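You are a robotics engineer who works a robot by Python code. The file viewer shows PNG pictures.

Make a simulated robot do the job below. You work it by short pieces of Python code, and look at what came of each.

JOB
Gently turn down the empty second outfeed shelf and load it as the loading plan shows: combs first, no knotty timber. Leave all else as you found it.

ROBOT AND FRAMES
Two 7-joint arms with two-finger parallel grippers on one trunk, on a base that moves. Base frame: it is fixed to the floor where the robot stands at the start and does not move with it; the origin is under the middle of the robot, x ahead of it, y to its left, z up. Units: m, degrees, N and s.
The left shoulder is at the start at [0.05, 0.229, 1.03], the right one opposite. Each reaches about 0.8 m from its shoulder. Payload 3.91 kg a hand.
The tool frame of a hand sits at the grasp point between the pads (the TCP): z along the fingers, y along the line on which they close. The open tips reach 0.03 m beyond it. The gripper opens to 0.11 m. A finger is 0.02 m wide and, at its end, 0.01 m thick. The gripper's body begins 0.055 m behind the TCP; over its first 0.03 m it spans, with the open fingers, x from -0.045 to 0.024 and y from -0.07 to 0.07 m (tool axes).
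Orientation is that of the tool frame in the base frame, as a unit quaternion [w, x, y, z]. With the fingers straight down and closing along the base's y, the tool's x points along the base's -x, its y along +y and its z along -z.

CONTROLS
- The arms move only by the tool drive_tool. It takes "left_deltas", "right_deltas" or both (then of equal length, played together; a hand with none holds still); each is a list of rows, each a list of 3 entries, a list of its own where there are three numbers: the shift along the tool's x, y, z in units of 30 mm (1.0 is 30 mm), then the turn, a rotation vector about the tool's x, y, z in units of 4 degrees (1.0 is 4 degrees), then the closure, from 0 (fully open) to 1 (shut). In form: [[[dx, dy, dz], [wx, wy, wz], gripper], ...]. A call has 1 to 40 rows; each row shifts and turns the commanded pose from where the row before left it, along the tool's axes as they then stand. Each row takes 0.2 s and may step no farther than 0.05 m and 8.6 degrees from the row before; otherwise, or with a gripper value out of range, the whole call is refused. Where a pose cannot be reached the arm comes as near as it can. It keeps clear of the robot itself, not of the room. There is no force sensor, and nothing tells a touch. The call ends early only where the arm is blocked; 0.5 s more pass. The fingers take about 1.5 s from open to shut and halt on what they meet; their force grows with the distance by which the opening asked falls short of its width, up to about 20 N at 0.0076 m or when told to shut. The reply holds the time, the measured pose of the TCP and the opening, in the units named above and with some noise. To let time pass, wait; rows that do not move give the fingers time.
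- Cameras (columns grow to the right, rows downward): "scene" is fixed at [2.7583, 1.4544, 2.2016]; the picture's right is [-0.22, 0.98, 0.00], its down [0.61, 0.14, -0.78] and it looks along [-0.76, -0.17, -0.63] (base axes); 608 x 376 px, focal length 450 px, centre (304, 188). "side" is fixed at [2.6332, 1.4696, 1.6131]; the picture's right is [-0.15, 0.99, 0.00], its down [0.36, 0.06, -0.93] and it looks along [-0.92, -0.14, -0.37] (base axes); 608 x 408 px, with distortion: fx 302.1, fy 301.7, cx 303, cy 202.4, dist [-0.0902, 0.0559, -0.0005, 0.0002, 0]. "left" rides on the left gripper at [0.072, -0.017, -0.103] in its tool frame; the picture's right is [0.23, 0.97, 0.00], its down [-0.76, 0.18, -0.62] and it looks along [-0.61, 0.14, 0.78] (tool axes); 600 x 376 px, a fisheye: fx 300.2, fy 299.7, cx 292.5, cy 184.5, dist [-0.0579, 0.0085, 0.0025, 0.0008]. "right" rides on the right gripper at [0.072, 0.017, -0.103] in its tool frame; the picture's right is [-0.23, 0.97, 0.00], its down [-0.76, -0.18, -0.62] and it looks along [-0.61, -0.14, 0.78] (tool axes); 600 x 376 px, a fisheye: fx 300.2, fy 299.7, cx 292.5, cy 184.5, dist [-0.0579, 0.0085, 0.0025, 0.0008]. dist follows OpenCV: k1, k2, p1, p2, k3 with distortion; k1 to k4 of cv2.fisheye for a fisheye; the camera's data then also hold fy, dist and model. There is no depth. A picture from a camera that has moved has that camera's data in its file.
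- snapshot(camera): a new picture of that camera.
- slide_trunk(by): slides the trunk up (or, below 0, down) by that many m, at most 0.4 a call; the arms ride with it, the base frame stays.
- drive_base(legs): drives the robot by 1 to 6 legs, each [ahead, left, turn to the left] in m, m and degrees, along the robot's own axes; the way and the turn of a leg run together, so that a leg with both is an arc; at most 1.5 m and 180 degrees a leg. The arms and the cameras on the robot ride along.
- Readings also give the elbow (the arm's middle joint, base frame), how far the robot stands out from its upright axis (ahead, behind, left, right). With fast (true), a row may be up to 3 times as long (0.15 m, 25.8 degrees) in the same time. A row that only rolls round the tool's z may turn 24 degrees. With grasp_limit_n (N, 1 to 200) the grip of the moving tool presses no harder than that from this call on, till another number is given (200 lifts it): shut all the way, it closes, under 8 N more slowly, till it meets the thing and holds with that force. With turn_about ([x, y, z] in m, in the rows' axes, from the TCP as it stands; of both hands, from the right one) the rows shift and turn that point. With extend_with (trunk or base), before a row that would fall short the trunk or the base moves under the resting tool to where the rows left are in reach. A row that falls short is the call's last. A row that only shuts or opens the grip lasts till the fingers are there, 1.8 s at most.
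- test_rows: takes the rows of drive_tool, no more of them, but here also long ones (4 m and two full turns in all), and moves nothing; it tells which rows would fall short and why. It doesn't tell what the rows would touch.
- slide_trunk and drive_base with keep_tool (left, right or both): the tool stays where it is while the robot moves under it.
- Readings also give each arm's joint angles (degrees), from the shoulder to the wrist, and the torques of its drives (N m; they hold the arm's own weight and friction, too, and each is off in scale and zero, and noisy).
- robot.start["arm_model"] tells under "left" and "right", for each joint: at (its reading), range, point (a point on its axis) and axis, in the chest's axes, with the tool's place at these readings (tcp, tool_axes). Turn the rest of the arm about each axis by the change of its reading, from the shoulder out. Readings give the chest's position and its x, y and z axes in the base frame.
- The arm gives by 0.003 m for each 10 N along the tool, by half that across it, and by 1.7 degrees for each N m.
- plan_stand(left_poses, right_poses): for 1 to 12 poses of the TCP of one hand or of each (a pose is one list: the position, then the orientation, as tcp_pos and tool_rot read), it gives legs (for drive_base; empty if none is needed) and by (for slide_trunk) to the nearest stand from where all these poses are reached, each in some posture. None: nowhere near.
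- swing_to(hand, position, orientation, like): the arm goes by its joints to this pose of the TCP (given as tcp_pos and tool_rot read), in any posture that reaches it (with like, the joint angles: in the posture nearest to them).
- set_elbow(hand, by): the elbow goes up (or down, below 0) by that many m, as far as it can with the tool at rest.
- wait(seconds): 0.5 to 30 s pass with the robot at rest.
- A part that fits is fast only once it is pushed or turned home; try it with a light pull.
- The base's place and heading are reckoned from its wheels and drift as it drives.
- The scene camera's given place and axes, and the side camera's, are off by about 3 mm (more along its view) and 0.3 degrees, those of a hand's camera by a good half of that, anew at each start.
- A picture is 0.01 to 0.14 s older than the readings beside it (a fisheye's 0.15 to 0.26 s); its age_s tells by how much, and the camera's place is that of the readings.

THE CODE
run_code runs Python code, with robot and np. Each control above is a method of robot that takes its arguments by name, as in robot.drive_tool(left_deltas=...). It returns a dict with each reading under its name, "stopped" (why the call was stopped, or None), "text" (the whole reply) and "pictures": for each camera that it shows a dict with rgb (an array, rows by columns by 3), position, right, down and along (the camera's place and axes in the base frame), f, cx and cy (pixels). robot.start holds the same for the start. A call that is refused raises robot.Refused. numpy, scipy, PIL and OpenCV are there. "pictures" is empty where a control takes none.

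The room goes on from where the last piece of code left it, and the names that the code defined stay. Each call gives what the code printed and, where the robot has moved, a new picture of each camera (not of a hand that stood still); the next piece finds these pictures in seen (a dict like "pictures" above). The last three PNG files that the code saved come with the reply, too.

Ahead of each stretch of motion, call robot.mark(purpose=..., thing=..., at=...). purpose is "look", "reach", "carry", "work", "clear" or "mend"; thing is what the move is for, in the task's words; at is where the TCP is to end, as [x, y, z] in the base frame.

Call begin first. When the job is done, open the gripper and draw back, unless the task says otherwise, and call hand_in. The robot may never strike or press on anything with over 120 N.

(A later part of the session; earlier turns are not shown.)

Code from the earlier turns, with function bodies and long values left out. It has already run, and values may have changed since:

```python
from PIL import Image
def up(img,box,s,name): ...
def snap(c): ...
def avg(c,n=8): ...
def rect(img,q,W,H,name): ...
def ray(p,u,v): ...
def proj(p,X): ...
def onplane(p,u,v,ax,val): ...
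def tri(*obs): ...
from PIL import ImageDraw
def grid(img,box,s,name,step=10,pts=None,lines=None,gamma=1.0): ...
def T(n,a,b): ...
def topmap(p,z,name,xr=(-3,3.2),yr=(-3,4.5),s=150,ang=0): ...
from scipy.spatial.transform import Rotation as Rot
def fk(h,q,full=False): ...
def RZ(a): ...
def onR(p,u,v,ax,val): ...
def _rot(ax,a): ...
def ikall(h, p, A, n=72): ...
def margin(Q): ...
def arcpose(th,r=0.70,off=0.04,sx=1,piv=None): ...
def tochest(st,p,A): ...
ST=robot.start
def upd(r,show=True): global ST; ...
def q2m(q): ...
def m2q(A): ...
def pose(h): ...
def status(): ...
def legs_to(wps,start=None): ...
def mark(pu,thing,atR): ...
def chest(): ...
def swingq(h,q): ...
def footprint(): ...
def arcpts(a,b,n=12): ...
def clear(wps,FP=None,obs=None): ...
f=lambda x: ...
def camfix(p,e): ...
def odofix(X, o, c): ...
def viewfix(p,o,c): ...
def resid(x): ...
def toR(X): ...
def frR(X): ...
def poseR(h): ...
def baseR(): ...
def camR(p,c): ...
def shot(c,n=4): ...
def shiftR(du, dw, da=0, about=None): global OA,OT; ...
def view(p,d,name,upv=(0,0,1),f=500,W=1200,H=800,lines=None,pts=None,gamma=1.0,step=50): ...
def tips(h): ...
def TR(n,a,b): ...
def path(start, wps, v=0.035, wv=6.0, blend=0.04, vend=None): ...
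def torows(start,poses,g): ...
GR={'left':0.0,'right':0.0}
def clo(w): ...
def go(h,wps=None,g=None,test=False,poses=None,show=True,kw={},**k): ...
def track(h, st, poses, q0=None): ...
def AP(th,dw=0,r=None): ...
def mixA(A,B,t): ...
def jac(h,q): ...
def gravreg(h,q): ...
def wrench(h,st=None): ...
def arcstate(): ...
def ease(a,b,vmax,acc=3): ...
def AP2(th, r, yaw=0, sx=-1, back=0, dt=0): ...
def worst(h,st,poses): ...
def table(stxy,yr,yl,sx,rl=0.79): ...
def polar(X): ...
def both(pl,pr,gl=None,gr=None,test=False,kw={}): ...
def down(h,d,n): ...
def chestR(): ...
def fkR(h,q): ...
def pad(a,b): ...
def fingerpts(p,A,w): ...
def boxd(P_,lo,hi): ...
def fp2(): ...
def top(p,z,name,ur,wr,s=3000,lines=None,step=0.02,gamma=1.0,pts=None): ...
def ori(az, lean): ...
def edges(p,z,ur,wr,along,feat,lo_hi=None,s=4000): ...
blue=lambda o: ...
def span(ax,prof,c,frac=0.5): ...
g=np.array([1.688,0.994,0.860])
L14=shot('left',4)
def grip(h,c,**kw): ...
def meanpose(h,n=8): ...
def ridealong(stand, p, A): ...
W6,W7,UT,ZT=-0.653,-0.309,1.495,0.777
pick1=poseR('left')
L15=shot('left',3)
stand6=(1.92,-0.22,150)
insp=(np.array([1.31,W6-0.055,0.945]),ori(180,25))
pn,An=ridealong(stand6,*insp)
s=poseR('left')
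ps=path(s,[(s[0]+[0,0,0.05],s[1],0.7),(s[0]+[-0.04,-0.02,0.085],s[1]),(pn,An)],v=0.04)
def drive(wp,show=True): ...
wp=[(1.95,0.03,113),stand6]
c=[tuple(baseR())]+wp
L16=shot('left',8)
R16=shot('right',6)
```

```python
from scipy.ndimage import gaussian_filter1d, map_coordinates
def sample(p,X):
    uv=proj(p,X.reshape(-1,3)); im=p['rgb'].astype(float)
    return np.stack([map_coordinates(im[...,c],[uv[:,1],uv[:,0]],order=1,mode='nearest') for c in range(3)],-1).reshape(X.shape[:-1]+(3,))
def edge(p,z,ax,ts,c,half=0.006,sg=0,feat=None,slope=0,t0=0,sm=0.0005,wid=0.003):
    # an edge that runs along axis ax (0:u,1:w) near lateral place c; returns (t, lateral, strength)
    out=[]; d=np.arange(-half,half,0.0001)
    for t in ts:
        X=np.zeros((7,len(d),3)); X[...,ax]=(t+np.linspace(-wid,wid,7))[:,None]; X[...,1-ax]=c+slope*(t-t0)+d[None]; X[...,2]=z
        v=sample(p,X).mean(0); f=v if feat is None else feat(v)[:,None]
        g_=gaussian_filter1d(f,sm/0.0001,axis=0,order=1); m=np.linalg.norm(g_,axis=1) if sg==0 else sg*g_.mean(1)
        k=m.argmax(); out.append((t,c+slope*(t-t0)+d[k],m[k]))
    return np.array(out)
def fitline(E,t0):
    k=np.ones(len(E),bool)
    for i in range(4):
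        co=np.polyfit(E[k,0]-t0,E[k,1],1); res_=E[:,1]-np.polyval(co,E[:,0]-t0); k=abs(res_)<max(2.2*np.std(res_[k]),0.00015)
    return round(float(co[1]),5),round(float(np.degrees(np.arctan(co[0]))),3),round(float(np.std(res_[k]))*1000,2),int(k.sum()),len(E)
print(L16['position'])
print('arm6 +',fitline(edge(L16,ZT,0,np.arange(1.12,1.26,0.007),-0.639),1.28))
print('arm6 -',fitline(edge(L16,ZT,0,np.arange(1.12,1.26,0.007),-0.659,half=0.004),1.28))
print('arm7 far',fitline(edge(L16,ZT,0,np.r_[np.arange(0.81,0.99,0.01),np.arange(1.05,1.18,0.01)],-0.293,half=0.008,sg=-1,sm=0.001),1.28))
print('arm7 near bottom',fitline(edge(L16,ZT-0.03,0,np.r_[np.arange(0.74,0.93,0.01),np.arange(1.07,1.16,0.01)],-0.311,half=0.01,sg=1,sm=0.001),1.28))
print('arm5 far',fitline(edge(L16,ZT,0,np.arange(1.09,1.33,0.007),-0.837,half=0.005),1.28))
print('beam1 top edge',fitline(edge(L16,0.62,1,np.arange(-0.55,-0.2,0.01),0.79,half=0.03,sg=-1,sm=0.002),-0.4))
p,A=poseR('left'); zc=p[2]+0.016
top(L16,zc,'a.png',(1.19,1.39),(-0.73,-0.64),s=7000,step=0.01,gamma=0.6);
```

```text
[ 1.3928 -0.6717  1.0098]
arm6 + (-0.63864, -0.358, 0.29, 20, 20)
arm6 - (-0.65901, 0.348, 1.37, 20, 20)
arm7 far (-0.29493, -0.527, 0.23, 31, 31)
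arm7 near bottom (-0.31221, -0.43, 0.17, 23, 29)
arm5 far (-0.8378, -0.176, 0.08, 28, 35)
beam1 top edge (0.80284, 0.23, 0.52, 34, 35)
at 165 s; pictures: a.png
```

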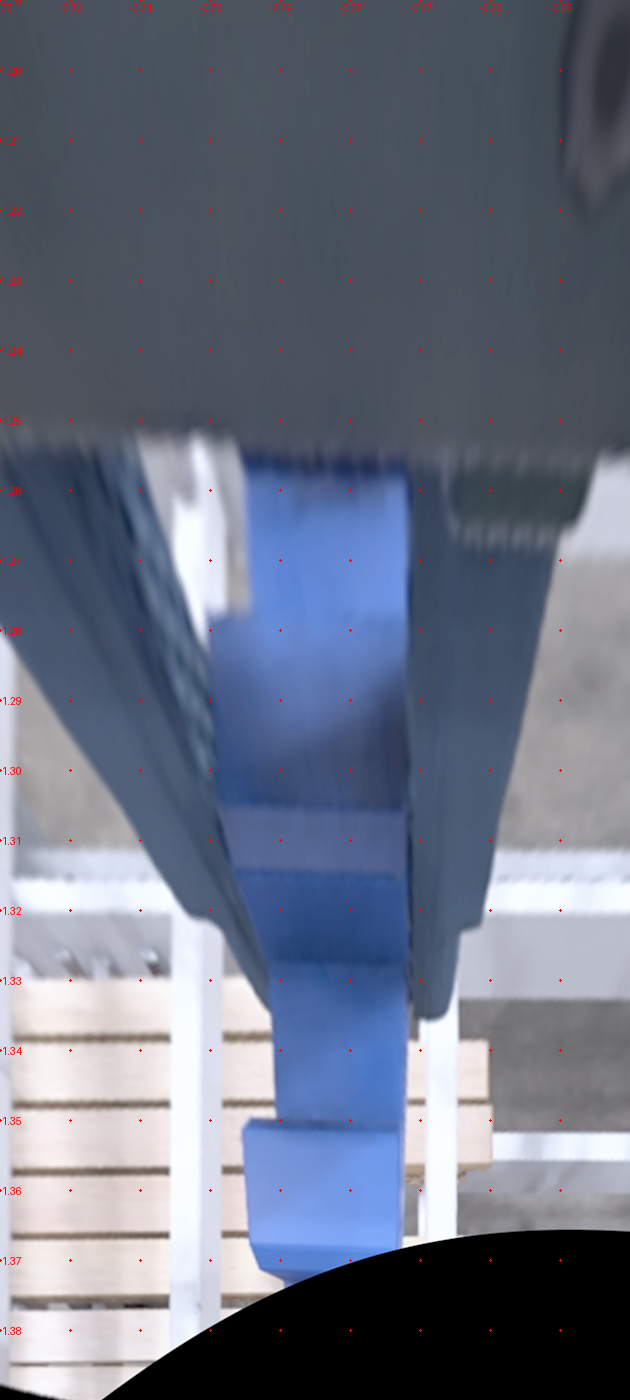

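```python
print('elbow',toR(ST['left_elbow']),'wrist',p-0.19*A[:,2],'tcp',p)
S16=shot('scene',5); D16=shot('side',5)
ln=[p+[0.2225,0,-0.005],p+[-0.2225,0,-0.005]]
grid(S16['rgb'],(0,120,120,260),7,'a.png',lines=[proj(S16,ln)],pts=proj(S16,[toR(ST['left_elbow'])]))
grid(D16['rgb'],(0,150,120,290),7,'b.png',lines=[proj(D16,ln)],pts=proj(D16,[toR(ST['left_elbow'])]))
im=np.vstack([L15['rgb'][:260,150:450],L16['rgb'][:260,150:450]]); grid(im,(0,0,300,520),2.5,'c.png',step=20,gamma=0.6)
```

```text
elbow [ 1.6031 -0.6277  0.9457] wrist [ 1.364  -0.6871  1.1181] tcp [ 1.2836 -0.6855  0.946 ]
at 165 s; pictures: a.png, b.png, c.png
```

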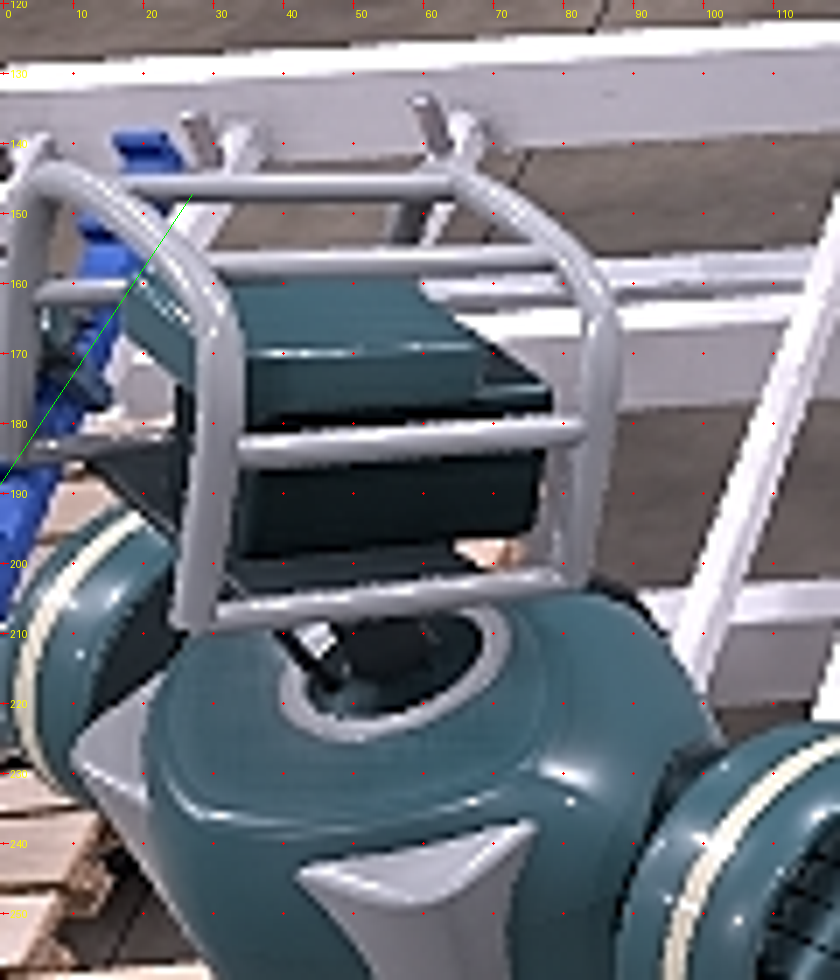

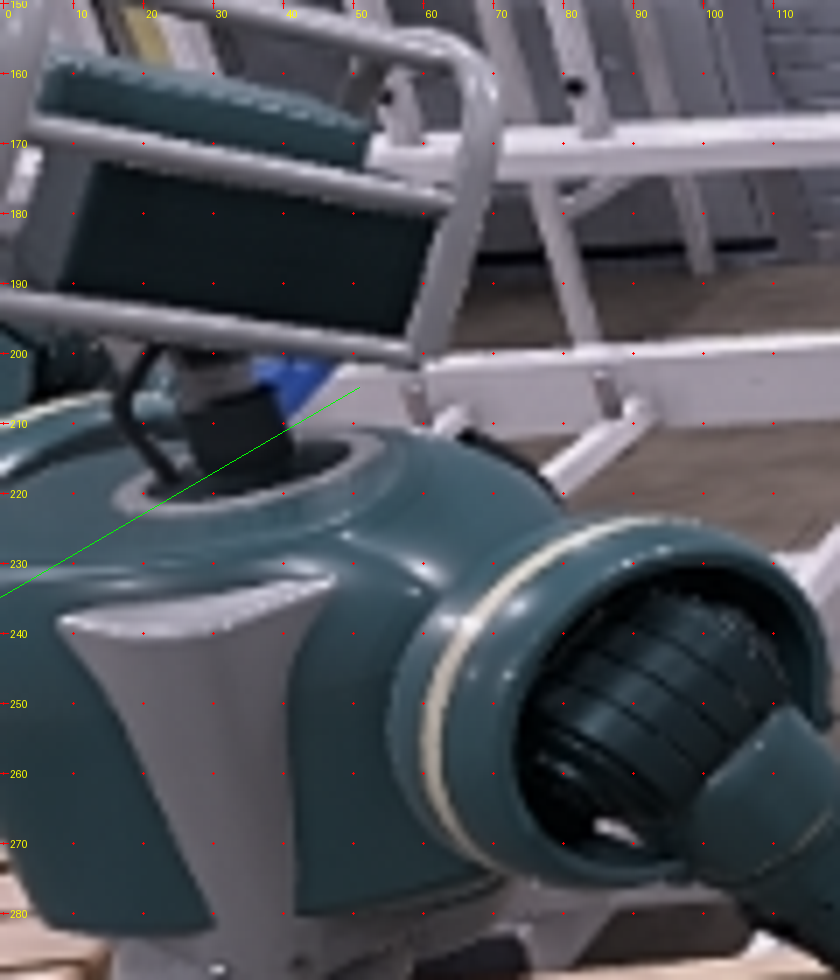

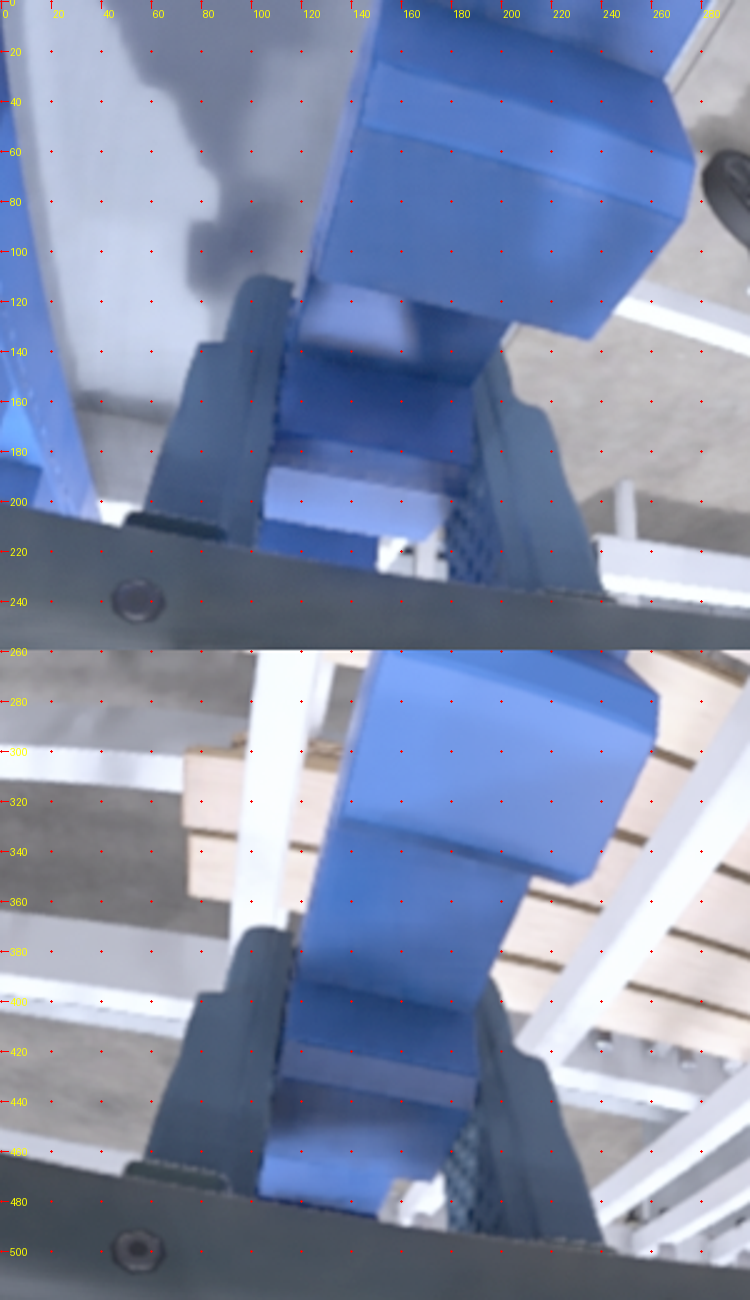

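```python
def sideview(pic,pose_,y,name,lean,xr=(-0.09,0.11),zr=(-0.05,0.05),s=7000,gamma=0.6,lines=None):
    # plane at tool y; axes: a = horizontal toward the camera side, b = up, for a tool that leans by 'lean'
    p,A=pose_; l=np.radians(lean); ea=np.cos(l)*A[:,0]-np.sin(l)*A[:,2]; eb=-np.sin(l)*A[:,0]-np.cos(l)*A[:,2]
    a=np.arange(xr[0],xr[1],1/s); b=np.arange(zr[1],zr[0],-1/s); Aa,Bb=np.meshgrid(a,b)
    X=p+y*A[:,1]+Aa[...,None]*ea+Bb[...,None]*eb; o=sample(pic,X)
    im=Image.fromarray((255*(o/255.)**gamma).astype(np.uint8)); d=ImageDraw.Draw(im); f=lambda x_,z:((x_-xr[0])*s,(zr[1]-z)*s)
    for x_ in np.arange(np.ceil(xr[0]*100)/100,xr[1],0.01):
        d.text((f(x_,0)[0]-8,2),'%.0f'%(x_*1000),fill=(255,0,0))
        for z in np.arange(np.ceil(zr[0]*100)/100,zr[1],0.01):
            u_,v_=f(x_,z); d.ellipse([u_-1,v_-1,u_+1,v_+1],fill=(255,0,0))
    for z in np.arange(np.ceil(zr[0]*100)/100,zr[1],0.01): d.text((2,f(0,z)[1]-5),'%.0f'%(z*1000),fill=(255,0,0))
    for L_ in (lines or []): d.line([f(*q) for q in L_],fill=(0,255,0))
    im.save(name); return o
def camtool(pic,h='left'):
    # tool pose that belongs to a hand picture, from the camera's mount
    C=np.stack([pic['right'],pic['down'],pic['along']],1); A=C@MOUNT[h][1].T; return pic['position']-A@MOUNT[h][0],A
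MOUNT={}
for h in ('left','right'):
    pic=robot.start['pictures'][h]; p_=np.array(robot.start[h+'_tcp_pos']); A_=q2m(robot.start[h+'_tool_rot'])
    MOUNT[h]=(A_.T@(pic['position']-p_),A_.T@np.stack([pic['right'],pic['down'],pic['along']],1)); print(MOUNT[h])
o1=sideview(L15,camtool(L15),0.015,'a.png',25); o2=sideview(L16,camtool(L16),0.015,'b.png',10)
```

```text
(array([ 0.0732, -0.0171, -0.1031]), array([[ 0.2277, -0.7616, -0.6067],
       [ 0.9737,  0.1779,  0.1422],
       [-0.0004, -0.6231,  0.782 ]]))
(array([ 0.0735,  0.0182, -0.1051]), array([[-0.2255, -0.7621, -0.6069],
       [ 0.9742, -0.1768, -0.14  ],
       [-0.0007, -0.6229,  0.7824]]))
at 165 s; pictures: a.png, b.png
```

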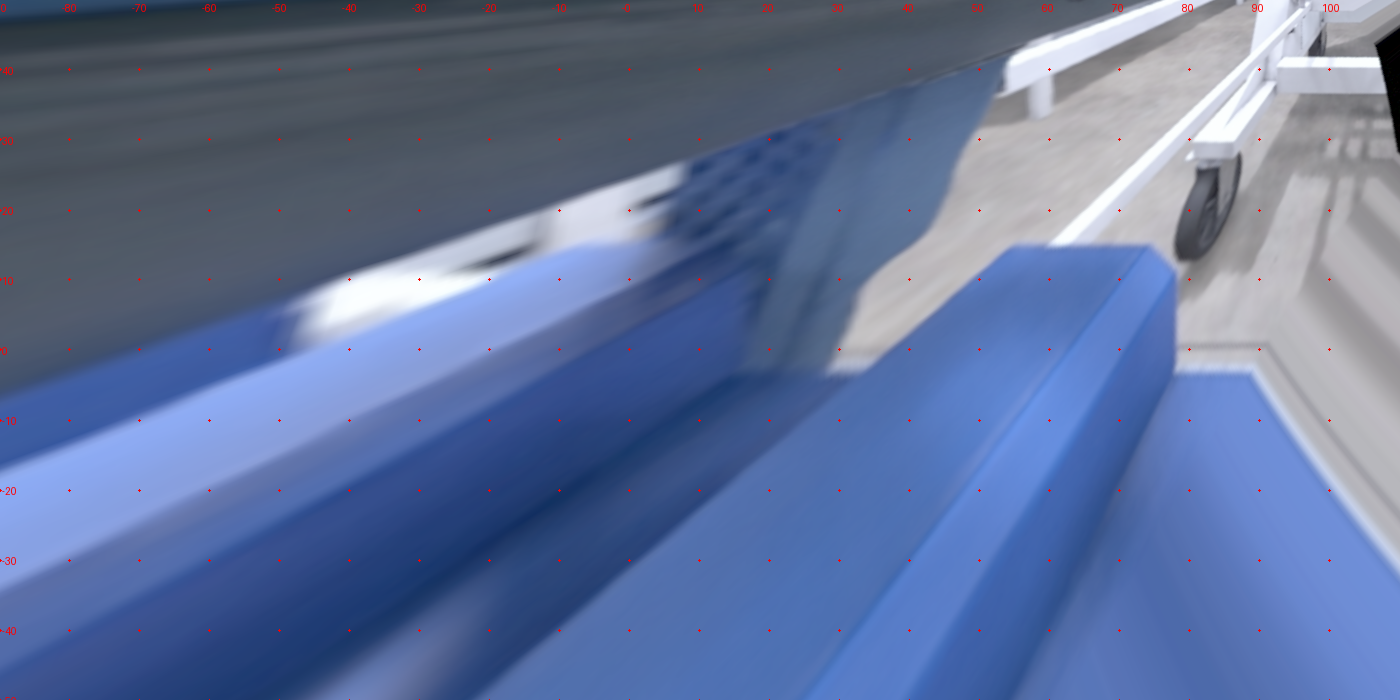

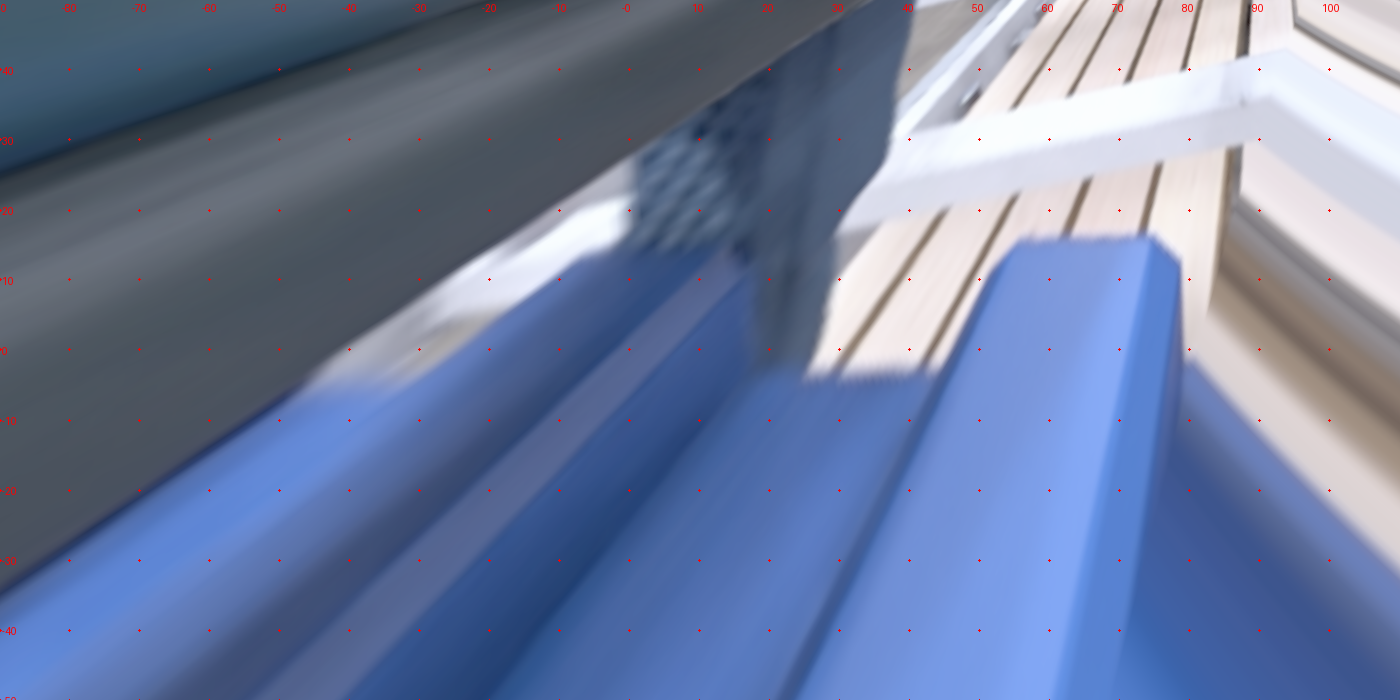

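```python
for h,y in (('left',-0.017),('right',0.017)): MOUNT[h]=(np.array([0.072,y,-0.103]),MOUNT[h][1])
shiftR(0.007,-0.004,0.4,about=(1.28,-0.649))
LEAN=11.3
s=poseR('left'); tgt=(np.array([1.297,W6-0.058,0.828]),ori(180,LEAN))
ps=path(s,[(np.array([1.297,W6-0.05,0.90]),tgt[1]),tgt],v=0.03,wv=4)
r=go('left',poses=ps); print(toR(ST['left_elbow']))
L17=shot('left',10); p,A=camtool(L17); print(p,A[:,0],A[:,1])
top(L17,ZT,'a.png',(1.1,1.45),(-0.9,-0.5),s=3300,step=0.02,lines=[[(0.7,w+d),(1.495,w+d)] for w in (W6,W7) for d in (-0.01,0.01)]);
sideview(L17,(p,A),0.015,'b.png',LEAN);
```

```text
t 167.4 baseR [  1.9114  -0.2206 148.1639] chest z 1.0907 out [0.499, 0.295, 0.791, 0.316]
  left [ 1.2976 -0.7096  0.8276] x [ 0.98   0.002 -0.197] z [-0.197  0.002 -0.98 ] w 0.0302 q [-7.1, 57.3, 48.7, 68.3, 45.7, -96.9, -14.1] tq [3.63, 15.43, 4.45, 4.42, 0.09, 0.17, 0.02]
  right [1.6399 0.2329 0.9593] x [ 0.568 -0.324 -0.756] z [-0.615  0.442 -0.652] w 0.1102 q [23.4, -2.5, 2.6, 134.1, -4.5, -108.0, -6.0] tq [6.33, 0.04, -0.6, 3.64, 0.06, 0.59, 0.03]
  miss [ 0.0006  0.0014 -0.0004] ang [0.13 0.08 0.09] 
[ 1.6135 -0.6221  0.9372]
[ 1.2982 -0.7103  0.8287] [ 0.9798  0.0003 -0.2002] [-0.0002 -0.9999 -0.0022]
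at 167 s; pictures: scene, left, side, a.png, b.png
```

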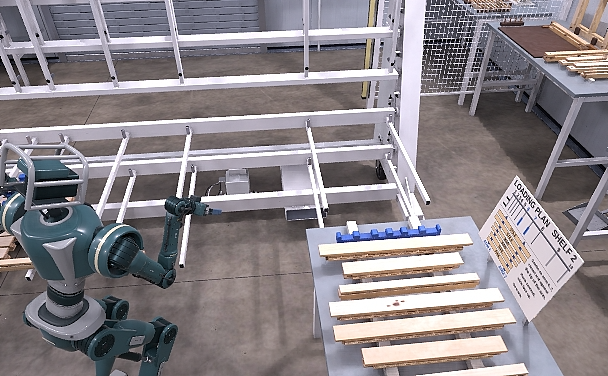

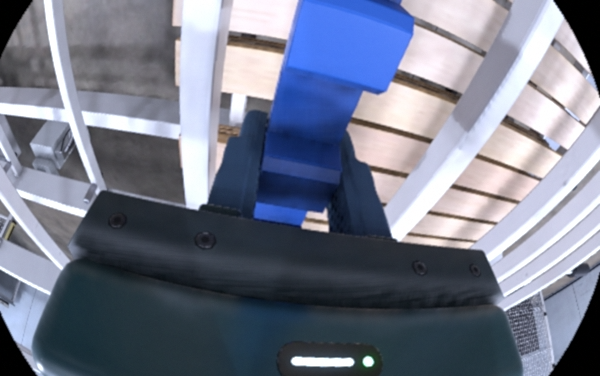

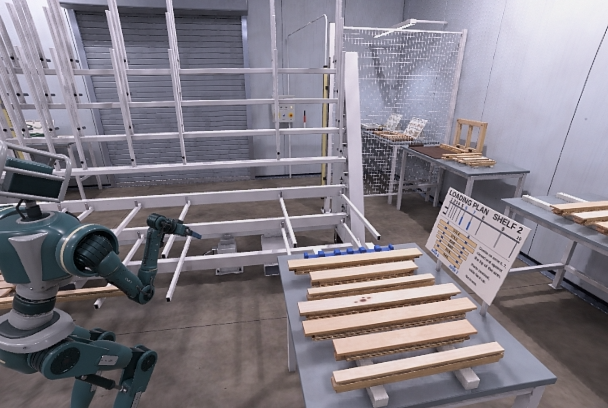

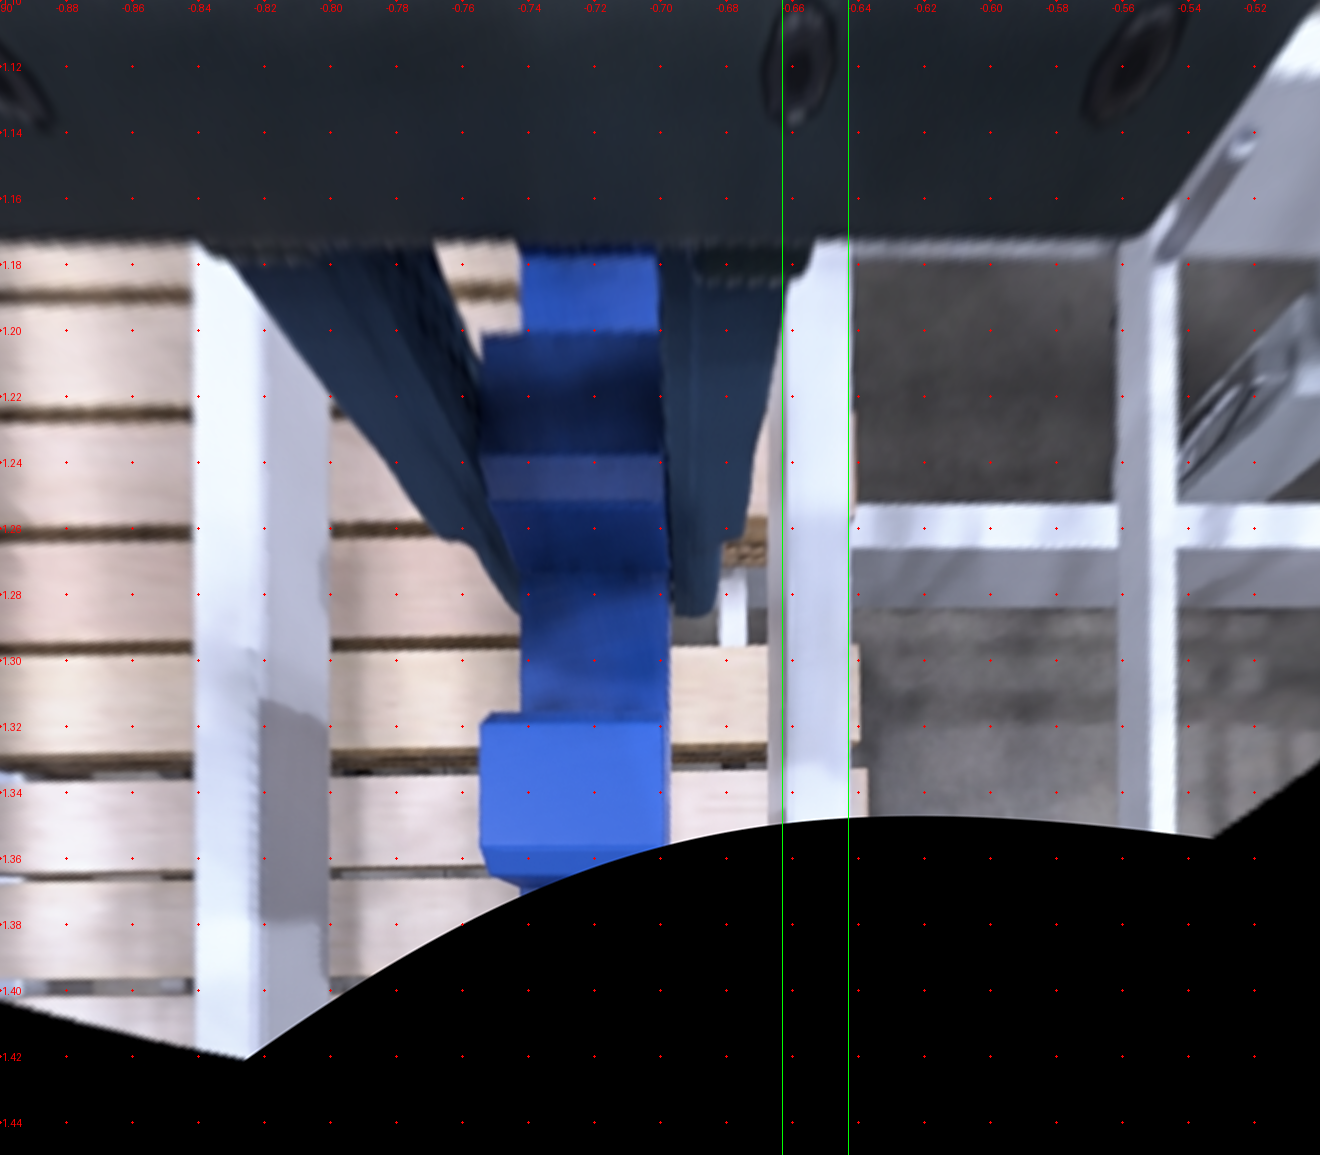

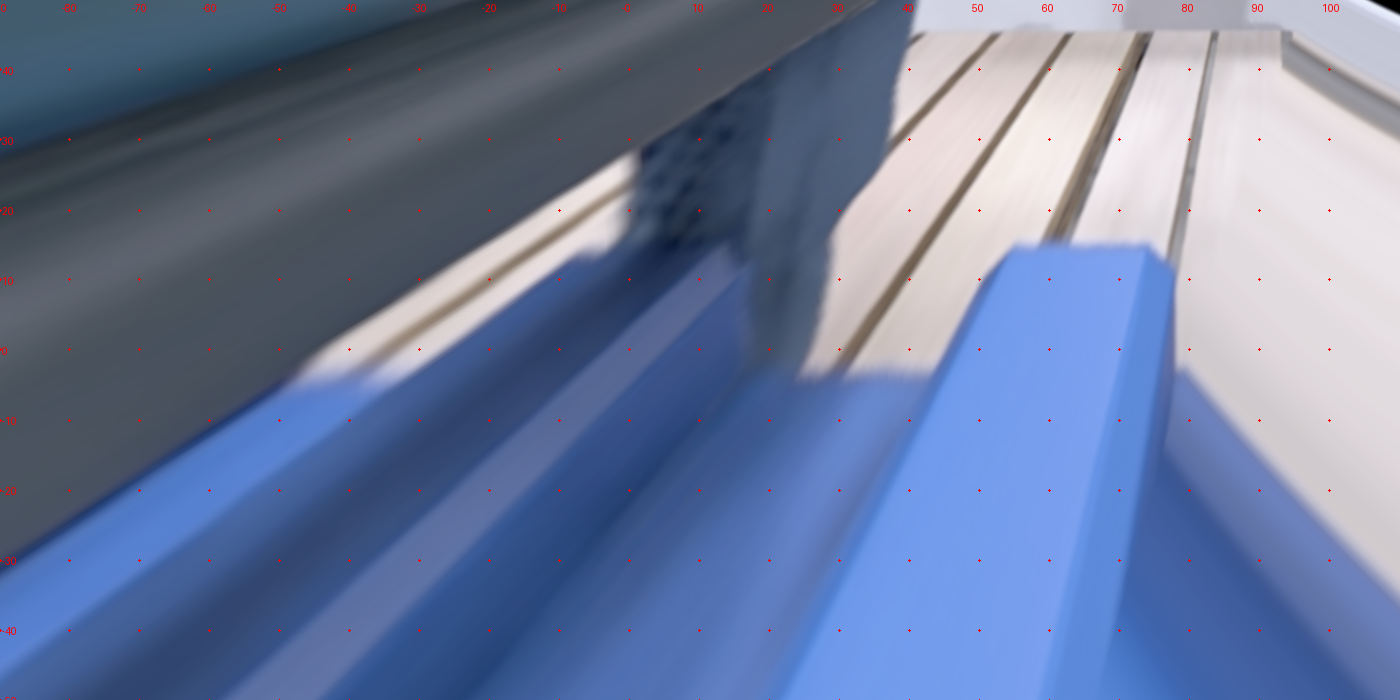

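```python
pic=r['pictures']['left']; p_=np.array(r['left_tcp_pos']); A_=q2m(r['left_tool_rot']); print(A_.T@(pic['position']-p_)); print(A_.T@np.stack([pic['right'],pic['down'],pic['along']],1))
for i in range(3):
    q=snap('left'); print(q['position'],q['along'],q['right'])
print(pic['position'],pic['along'],pic['right'])
print('cam',L17['position'])
ts=np.arange(1.185,1.345,0.006)
print('tube + top',fitline(edge(L17,ZT,0,np.arange(1.265,1.325,0.004),-0.642,half=0.003),1.28),fitline(edge(L17,ZT,0,np.arange(1.183,1.222,0.004),-0.642,half=0.003),1.2))
print('tube - top',fitline(edge(L17,ZT,0,np.arange(1.215,1.345,0.005),-0.662,half=0.0025,sg=1),1.28))
print('tube - bottom',fitline(edge(L17,ZT-0.03,0,np.arange(1.20,1.335,0.005),-0.662,half=0.003),1.28))
print('arm5 far',fitline(edge(L17,ZT,0,np.arange(1.185,1.41,0.005),-0.8415,half=0.003),1.28))
print('arm5 near bottom',fitline(edge(L17,ZT-0.03,0,np.arange(1.19,1.40,0.005),-0.822,half=0.003),1.28))
print('arm7 far',fitline(edge(L17,ZT,0,np.arange(0.9,1.15,0.01),-0.299,half=0.012,sg=-1,sm=0.001),1.28))
zt=p[2]+0.0155; zd=p[2]-0.003
o=top(L17,zd,'a.png',(1.22,1.39),(-0.745,-0.675),s=8000,step=0.01,gamma=0.6)
o=top(L17,zt,'b.png',(1.22,1.39),(-0.745,-0.675),s=8000,step=0.01,gamma=0.6)
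```

```text
Traceback (most recent call last):
  File "code66", line 2, in <module>
    pic=r['pictures']['left']; p_=np.array(r['left_tcp_pos']); A_=q2m(r['left_tool_rot']); print(A_.T@(pic['position']-p_)); print(A_.T@np.stack([pic['right'],pic['down'],pic['along']],1))
        ~~~~~~~~~~~~~^^^^^^^^
KeyError: 'left'
at 167 s; pictures: none, as the robot has not moved
```

```python
for i in range(3):
    q=snap('left'); print(q['position'],q['along'],q['right'])
p_,A_=pose('left'); print(A_.T@(q['position']-p_)); print(A_.T@np.stack([q['right'],q['down'],q['along']],1))
print('cam',L17['position'])
print('tube + top',fitline(edge(L17,ZT,0,np.arange(1.265,1.325,0.004),-0.642,half=0.003),1.28),fitline(edge(L17,ZT,0,np.arange(1.183,1.222,0.004),-0.642,half=0.003),1.2))
print('tube - top',fitline(edge(L17,ZT,0,np.arange(1.215,1.345,0.005),-0.662,half=0.0025,sg=1),1.28))
print('tube - bottom',fitline(edge(L17,ZT-0.03,0,np.arange(1.20,1.335,0.005),-0.662,half=0.003),1.28))
print('arm5 far',fitline(edge(L17,ZT,0,np.arange(1.185,1.41,0.005),-0.8415,half=0.003),1.28))
print('arm5 near bottom',fitline(edge(L17,ZT-0.03,0,np.arange(1.19,1.40,0.005),-0.822,half=0.003),1.28))
print('arm7 far',fitline(edge(L17,ZT,0,np.arange(0.9,1.15,0.01),-0.299,half=0.012,sg=-1,sm=0.001),1.28))
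zt=p[2]+0.0155; zd=p[2]-0.003
o=top(L17,zd,'a.png',(1.22,1.39),(-0.745,-0.675),s=8000,step=0.01,gamma=0.6)
o=top(L17,zt,'b.png',(1.22,1.39),(-0.745,-0.675),s=8000,step=0.01,gamma=0.6)
```

```text
[ 1.5483 -0.2803  0.9152] [-0.6667 -0.3732 -0.6451] [ 0.5224 -0.8513 -0.0474]
[ 1.5483 -0.2803  0.9152] [-0.6667 -0.3732 -0.6451] [ 0.5224 -0.8513 -0.0474]
[ 1.5483 -0.2803  0.9152] [-0.6667 -0.3732 -0.6451] [ 0.5224 -0.8513 -0.0474]
[ 0.0727 -0.0162 -0.1039]
[[ 0.2261 -0.76   -0.6093]
 [ 0.974   0.1768  0.1409]
 [ 0.0006 -0.6254  0.7803]]
cam [ 1.3893 -0.6935  0.9152]
tube + top (-0.64201, 3.632, 0.64, 15, 16) (-0.64221, -0.2, 0.06, 10, 10)
tube - top (-0.66157, 0.011, 0.08, 23, 26)
tube - bottom (-0.66186, 0.039, 0.11, 24, 27)
arm5 far (-0.84125, 0.231, 0.13, 43, 45)
arm5 near bottom (-0.82369, 0.054, 0.25, 37, 42)
arm7 far (-0.30191, -0.868, 5.01, 25, 25)
at 167 s; pictures: a.png, b.png
```

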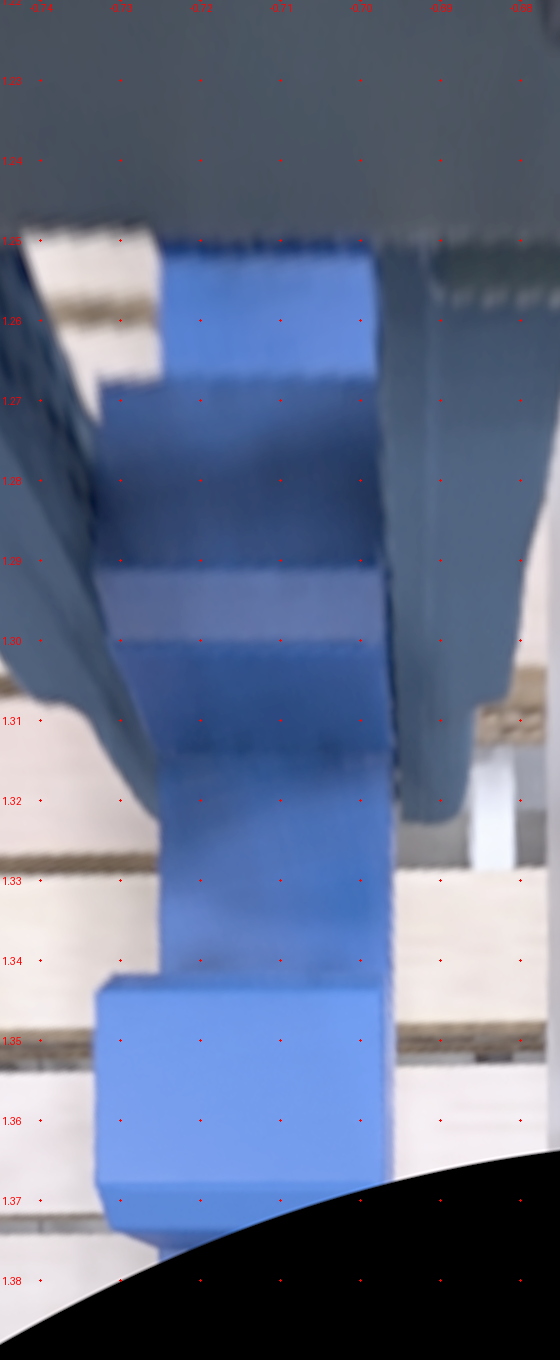

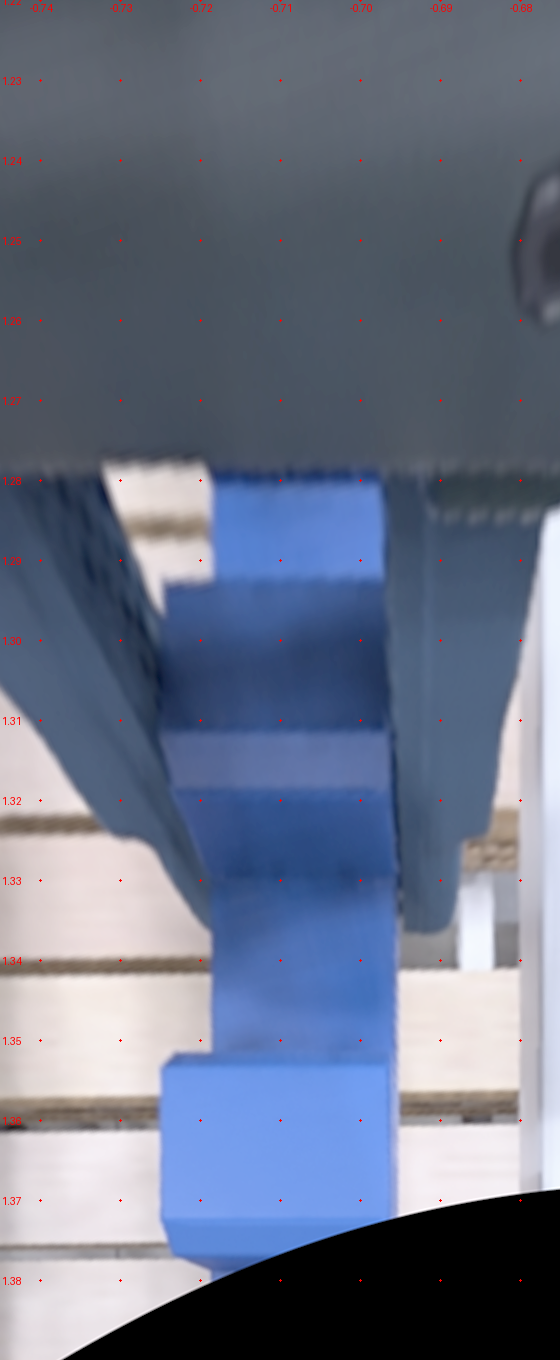

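```python
lum=lambda v:v.mean(-1)
for z in (0.8735,):
    print('L14',fitline(edge(L14,z,1,np.arange(0.925,0.941,0.001),1.672,half=0.002,wid=0.001,sm=0.0002),0.932),fitline(edge(L14,z,1,np.arange(0.925,0.941,0.001),1.7022,half=0.001,wid=0.001,sm=0.0002),0.932),L14['position'])
    print('L15',fitline(edge(L15,z,1,np.arange(0.925,0.941,0.001),1.673,half=0.003,wid=0.001,sm=0.0002),0.932),L15['position'])
top(L15,0.8735,'a.png',(1.66,1.72),(0.90,1.04),s=10000,step=0.01,gamma=0.6);
top(L14,0.8735,'b.png',(1.66,1.72),(0.90,1.04),s=10000,step=0.01,gamma=0.6);
print('near tooth -',fitline(edge(L17,zt,0,np.arange(1.356,1.371,0.001),-0.7248,half=0.002,wid=0.001,sm=0.0002),1.363))
print('deck -',fitline(edge(L17,zd,0,np.r_[np.arange(1.253,1.265,0.001),np.arange(1.325,1.34,0.001)],-0.725,half=0.002,wid=0.001,sm=0.0002,feat=blue,sg=1),1.30))
print('bottom +',fitline(edge(L17,zd-0.02,0,np.arange(1.312,1.36,0.001),-0.6963,half=0.002,wid=0.001,sm=0.0002,feat=blue,sg=-1),1.30))
```

```text
L14 (1.67177, 0.522, 0.04, 16, 16) (1.70233, -0.253, 0.23, 16, 16) [1.7037 0.8855 0.9227]
L15 (1.67078, 0.598, 0.04, 16, 16) [1.7039 0.8854 0.9227]
near tooth - (-0.72506, -0.123, 0.05, 15, 15)
deck - (-0.72518, -0.013, 0.06, 28, 29)
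bottom + (-0.69647, 0.191, 0.11, 46, 49)
at 167 s; pictures: a.png, b.png
```

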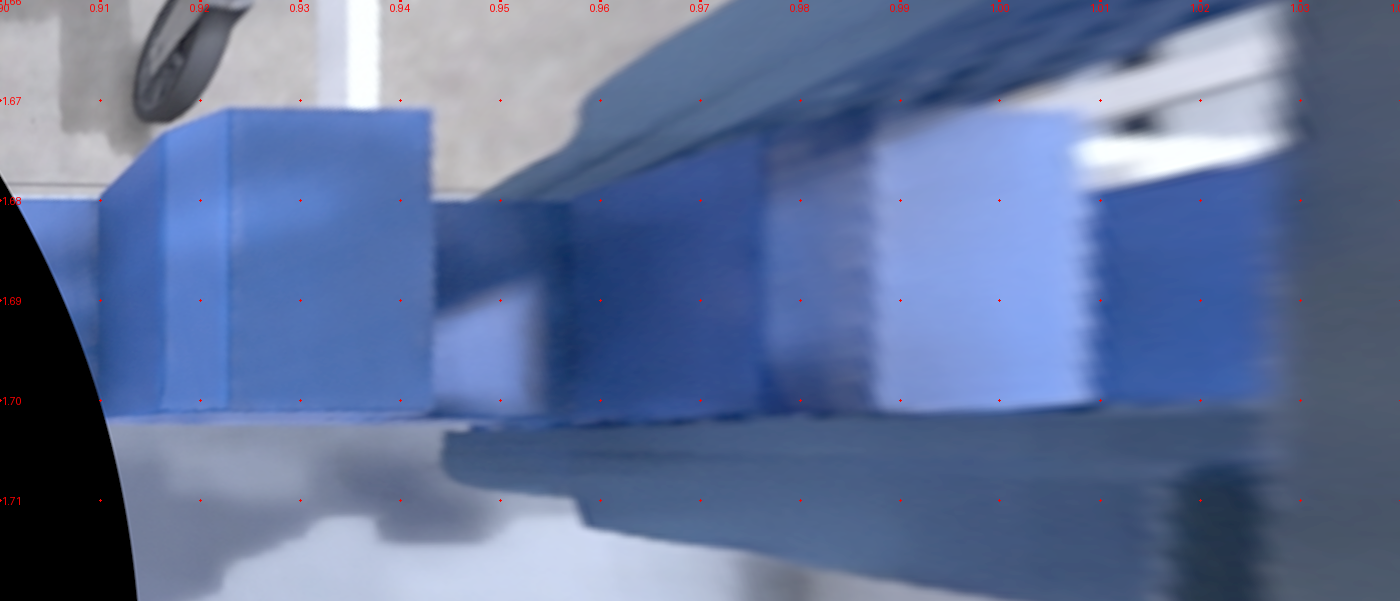

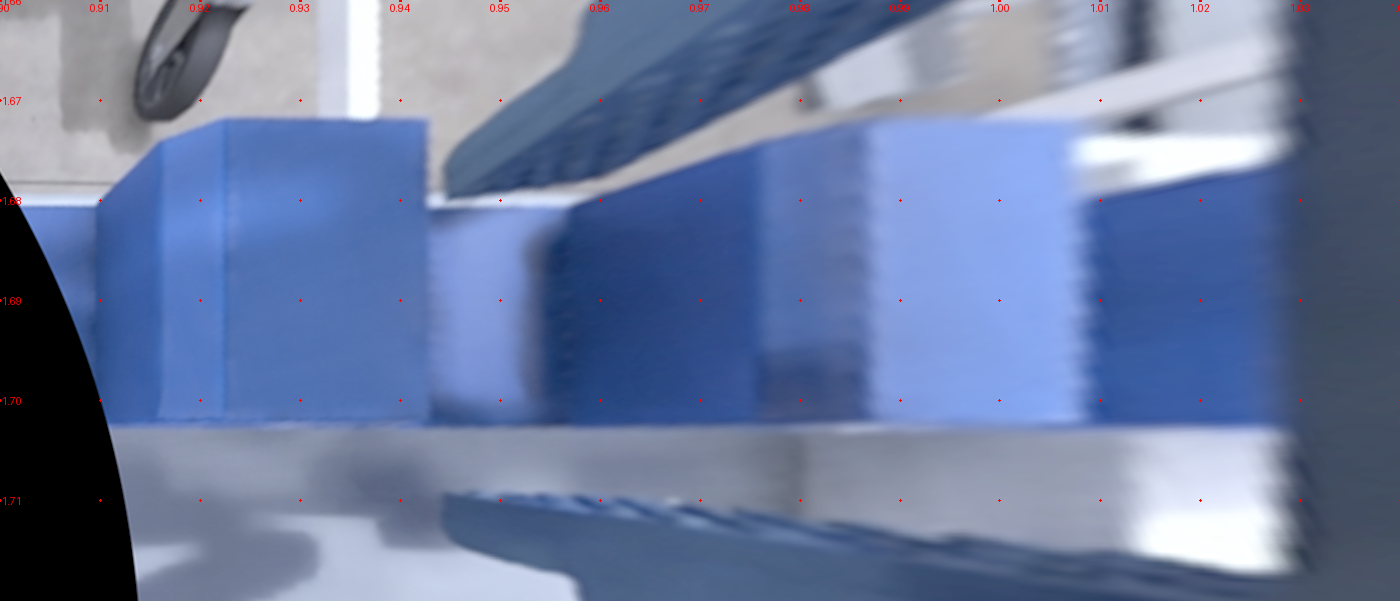

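```python
ref=poseR('left'); refc=camtool(L17)
def rotw(a): return Rot.from_rotvec([0,np.radians(a),0]).as_matrix()   # + lifts the open (-u) end
hov=(ref[0]+[0,0.0597,-0.012],RZ(-0.1)@rotw(-1.0)@ref[1]); print(hov[1][:,2])
ps=path(ref,[hov],v=0.015)
r=go('left',poses=ps)
L18=shot('left',6); c=camtool(L18); print('cam based move',c[0]-refc[0],Rot.from_matrix(c[1]@refc[1].T).as_rotvec(degrees=True))
print('arm5 far',fitline(edge(L18,ZT,0,np.arange(1.19,1.40,0.005),-0.8415,half=0.004),1.28))
top(L18,ZT,'a.png',(1.1,1.45),(-0.9,-0.5),s=3300,step=0.02,lines=[[(0.7,w+d),(1.495,w+d)] for w in (-0.6519,) for d in (-0.01,0.01)]);
```

```text
[-0.1801  0.0023 -0.9836]
t 169.3 baseR [  1.9115  -0.2205 148.1639] chest z 1.0907 out [0.499, 0.295, 0.741, 0.316]
  left [ 1.2983 -0.6492  0.8166] x [ 0.983 -0.007 -0.184] z [-0.184 -0.002 -0.983] w 0.0302 q [-5.8, 52.8, 43.4, 78.7, 44.4, -99.5, -5.5] tq [4.0, 14.37, 5.6, 4.12, -0.01, 0.25, 0.0]
  right [1.6399 0.2329 0.9593] x [ 0.568 -0.324 -0.756] z [-0.615  0.442 -0.652] w 0.1102 q [23.4, -2.5, 2.6, 134.1, -4.5, -108.0, -6.0] tq [6.21, -0.12, -0.41, 3.74, 0.1, 0.52, -0.05]
  miss [0.0007 0.0007 0.001 ] ang [-0.28  0.23 -0.35] 
cam based move [-0.0004  0.0616 -0.0111] [-0.1752 -0.8146 -0.4521]
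arm5 far (-0.84206, -1.131, 2.58, 42, 42)
at 169 s; pictures: scene, left, side, a.png
```

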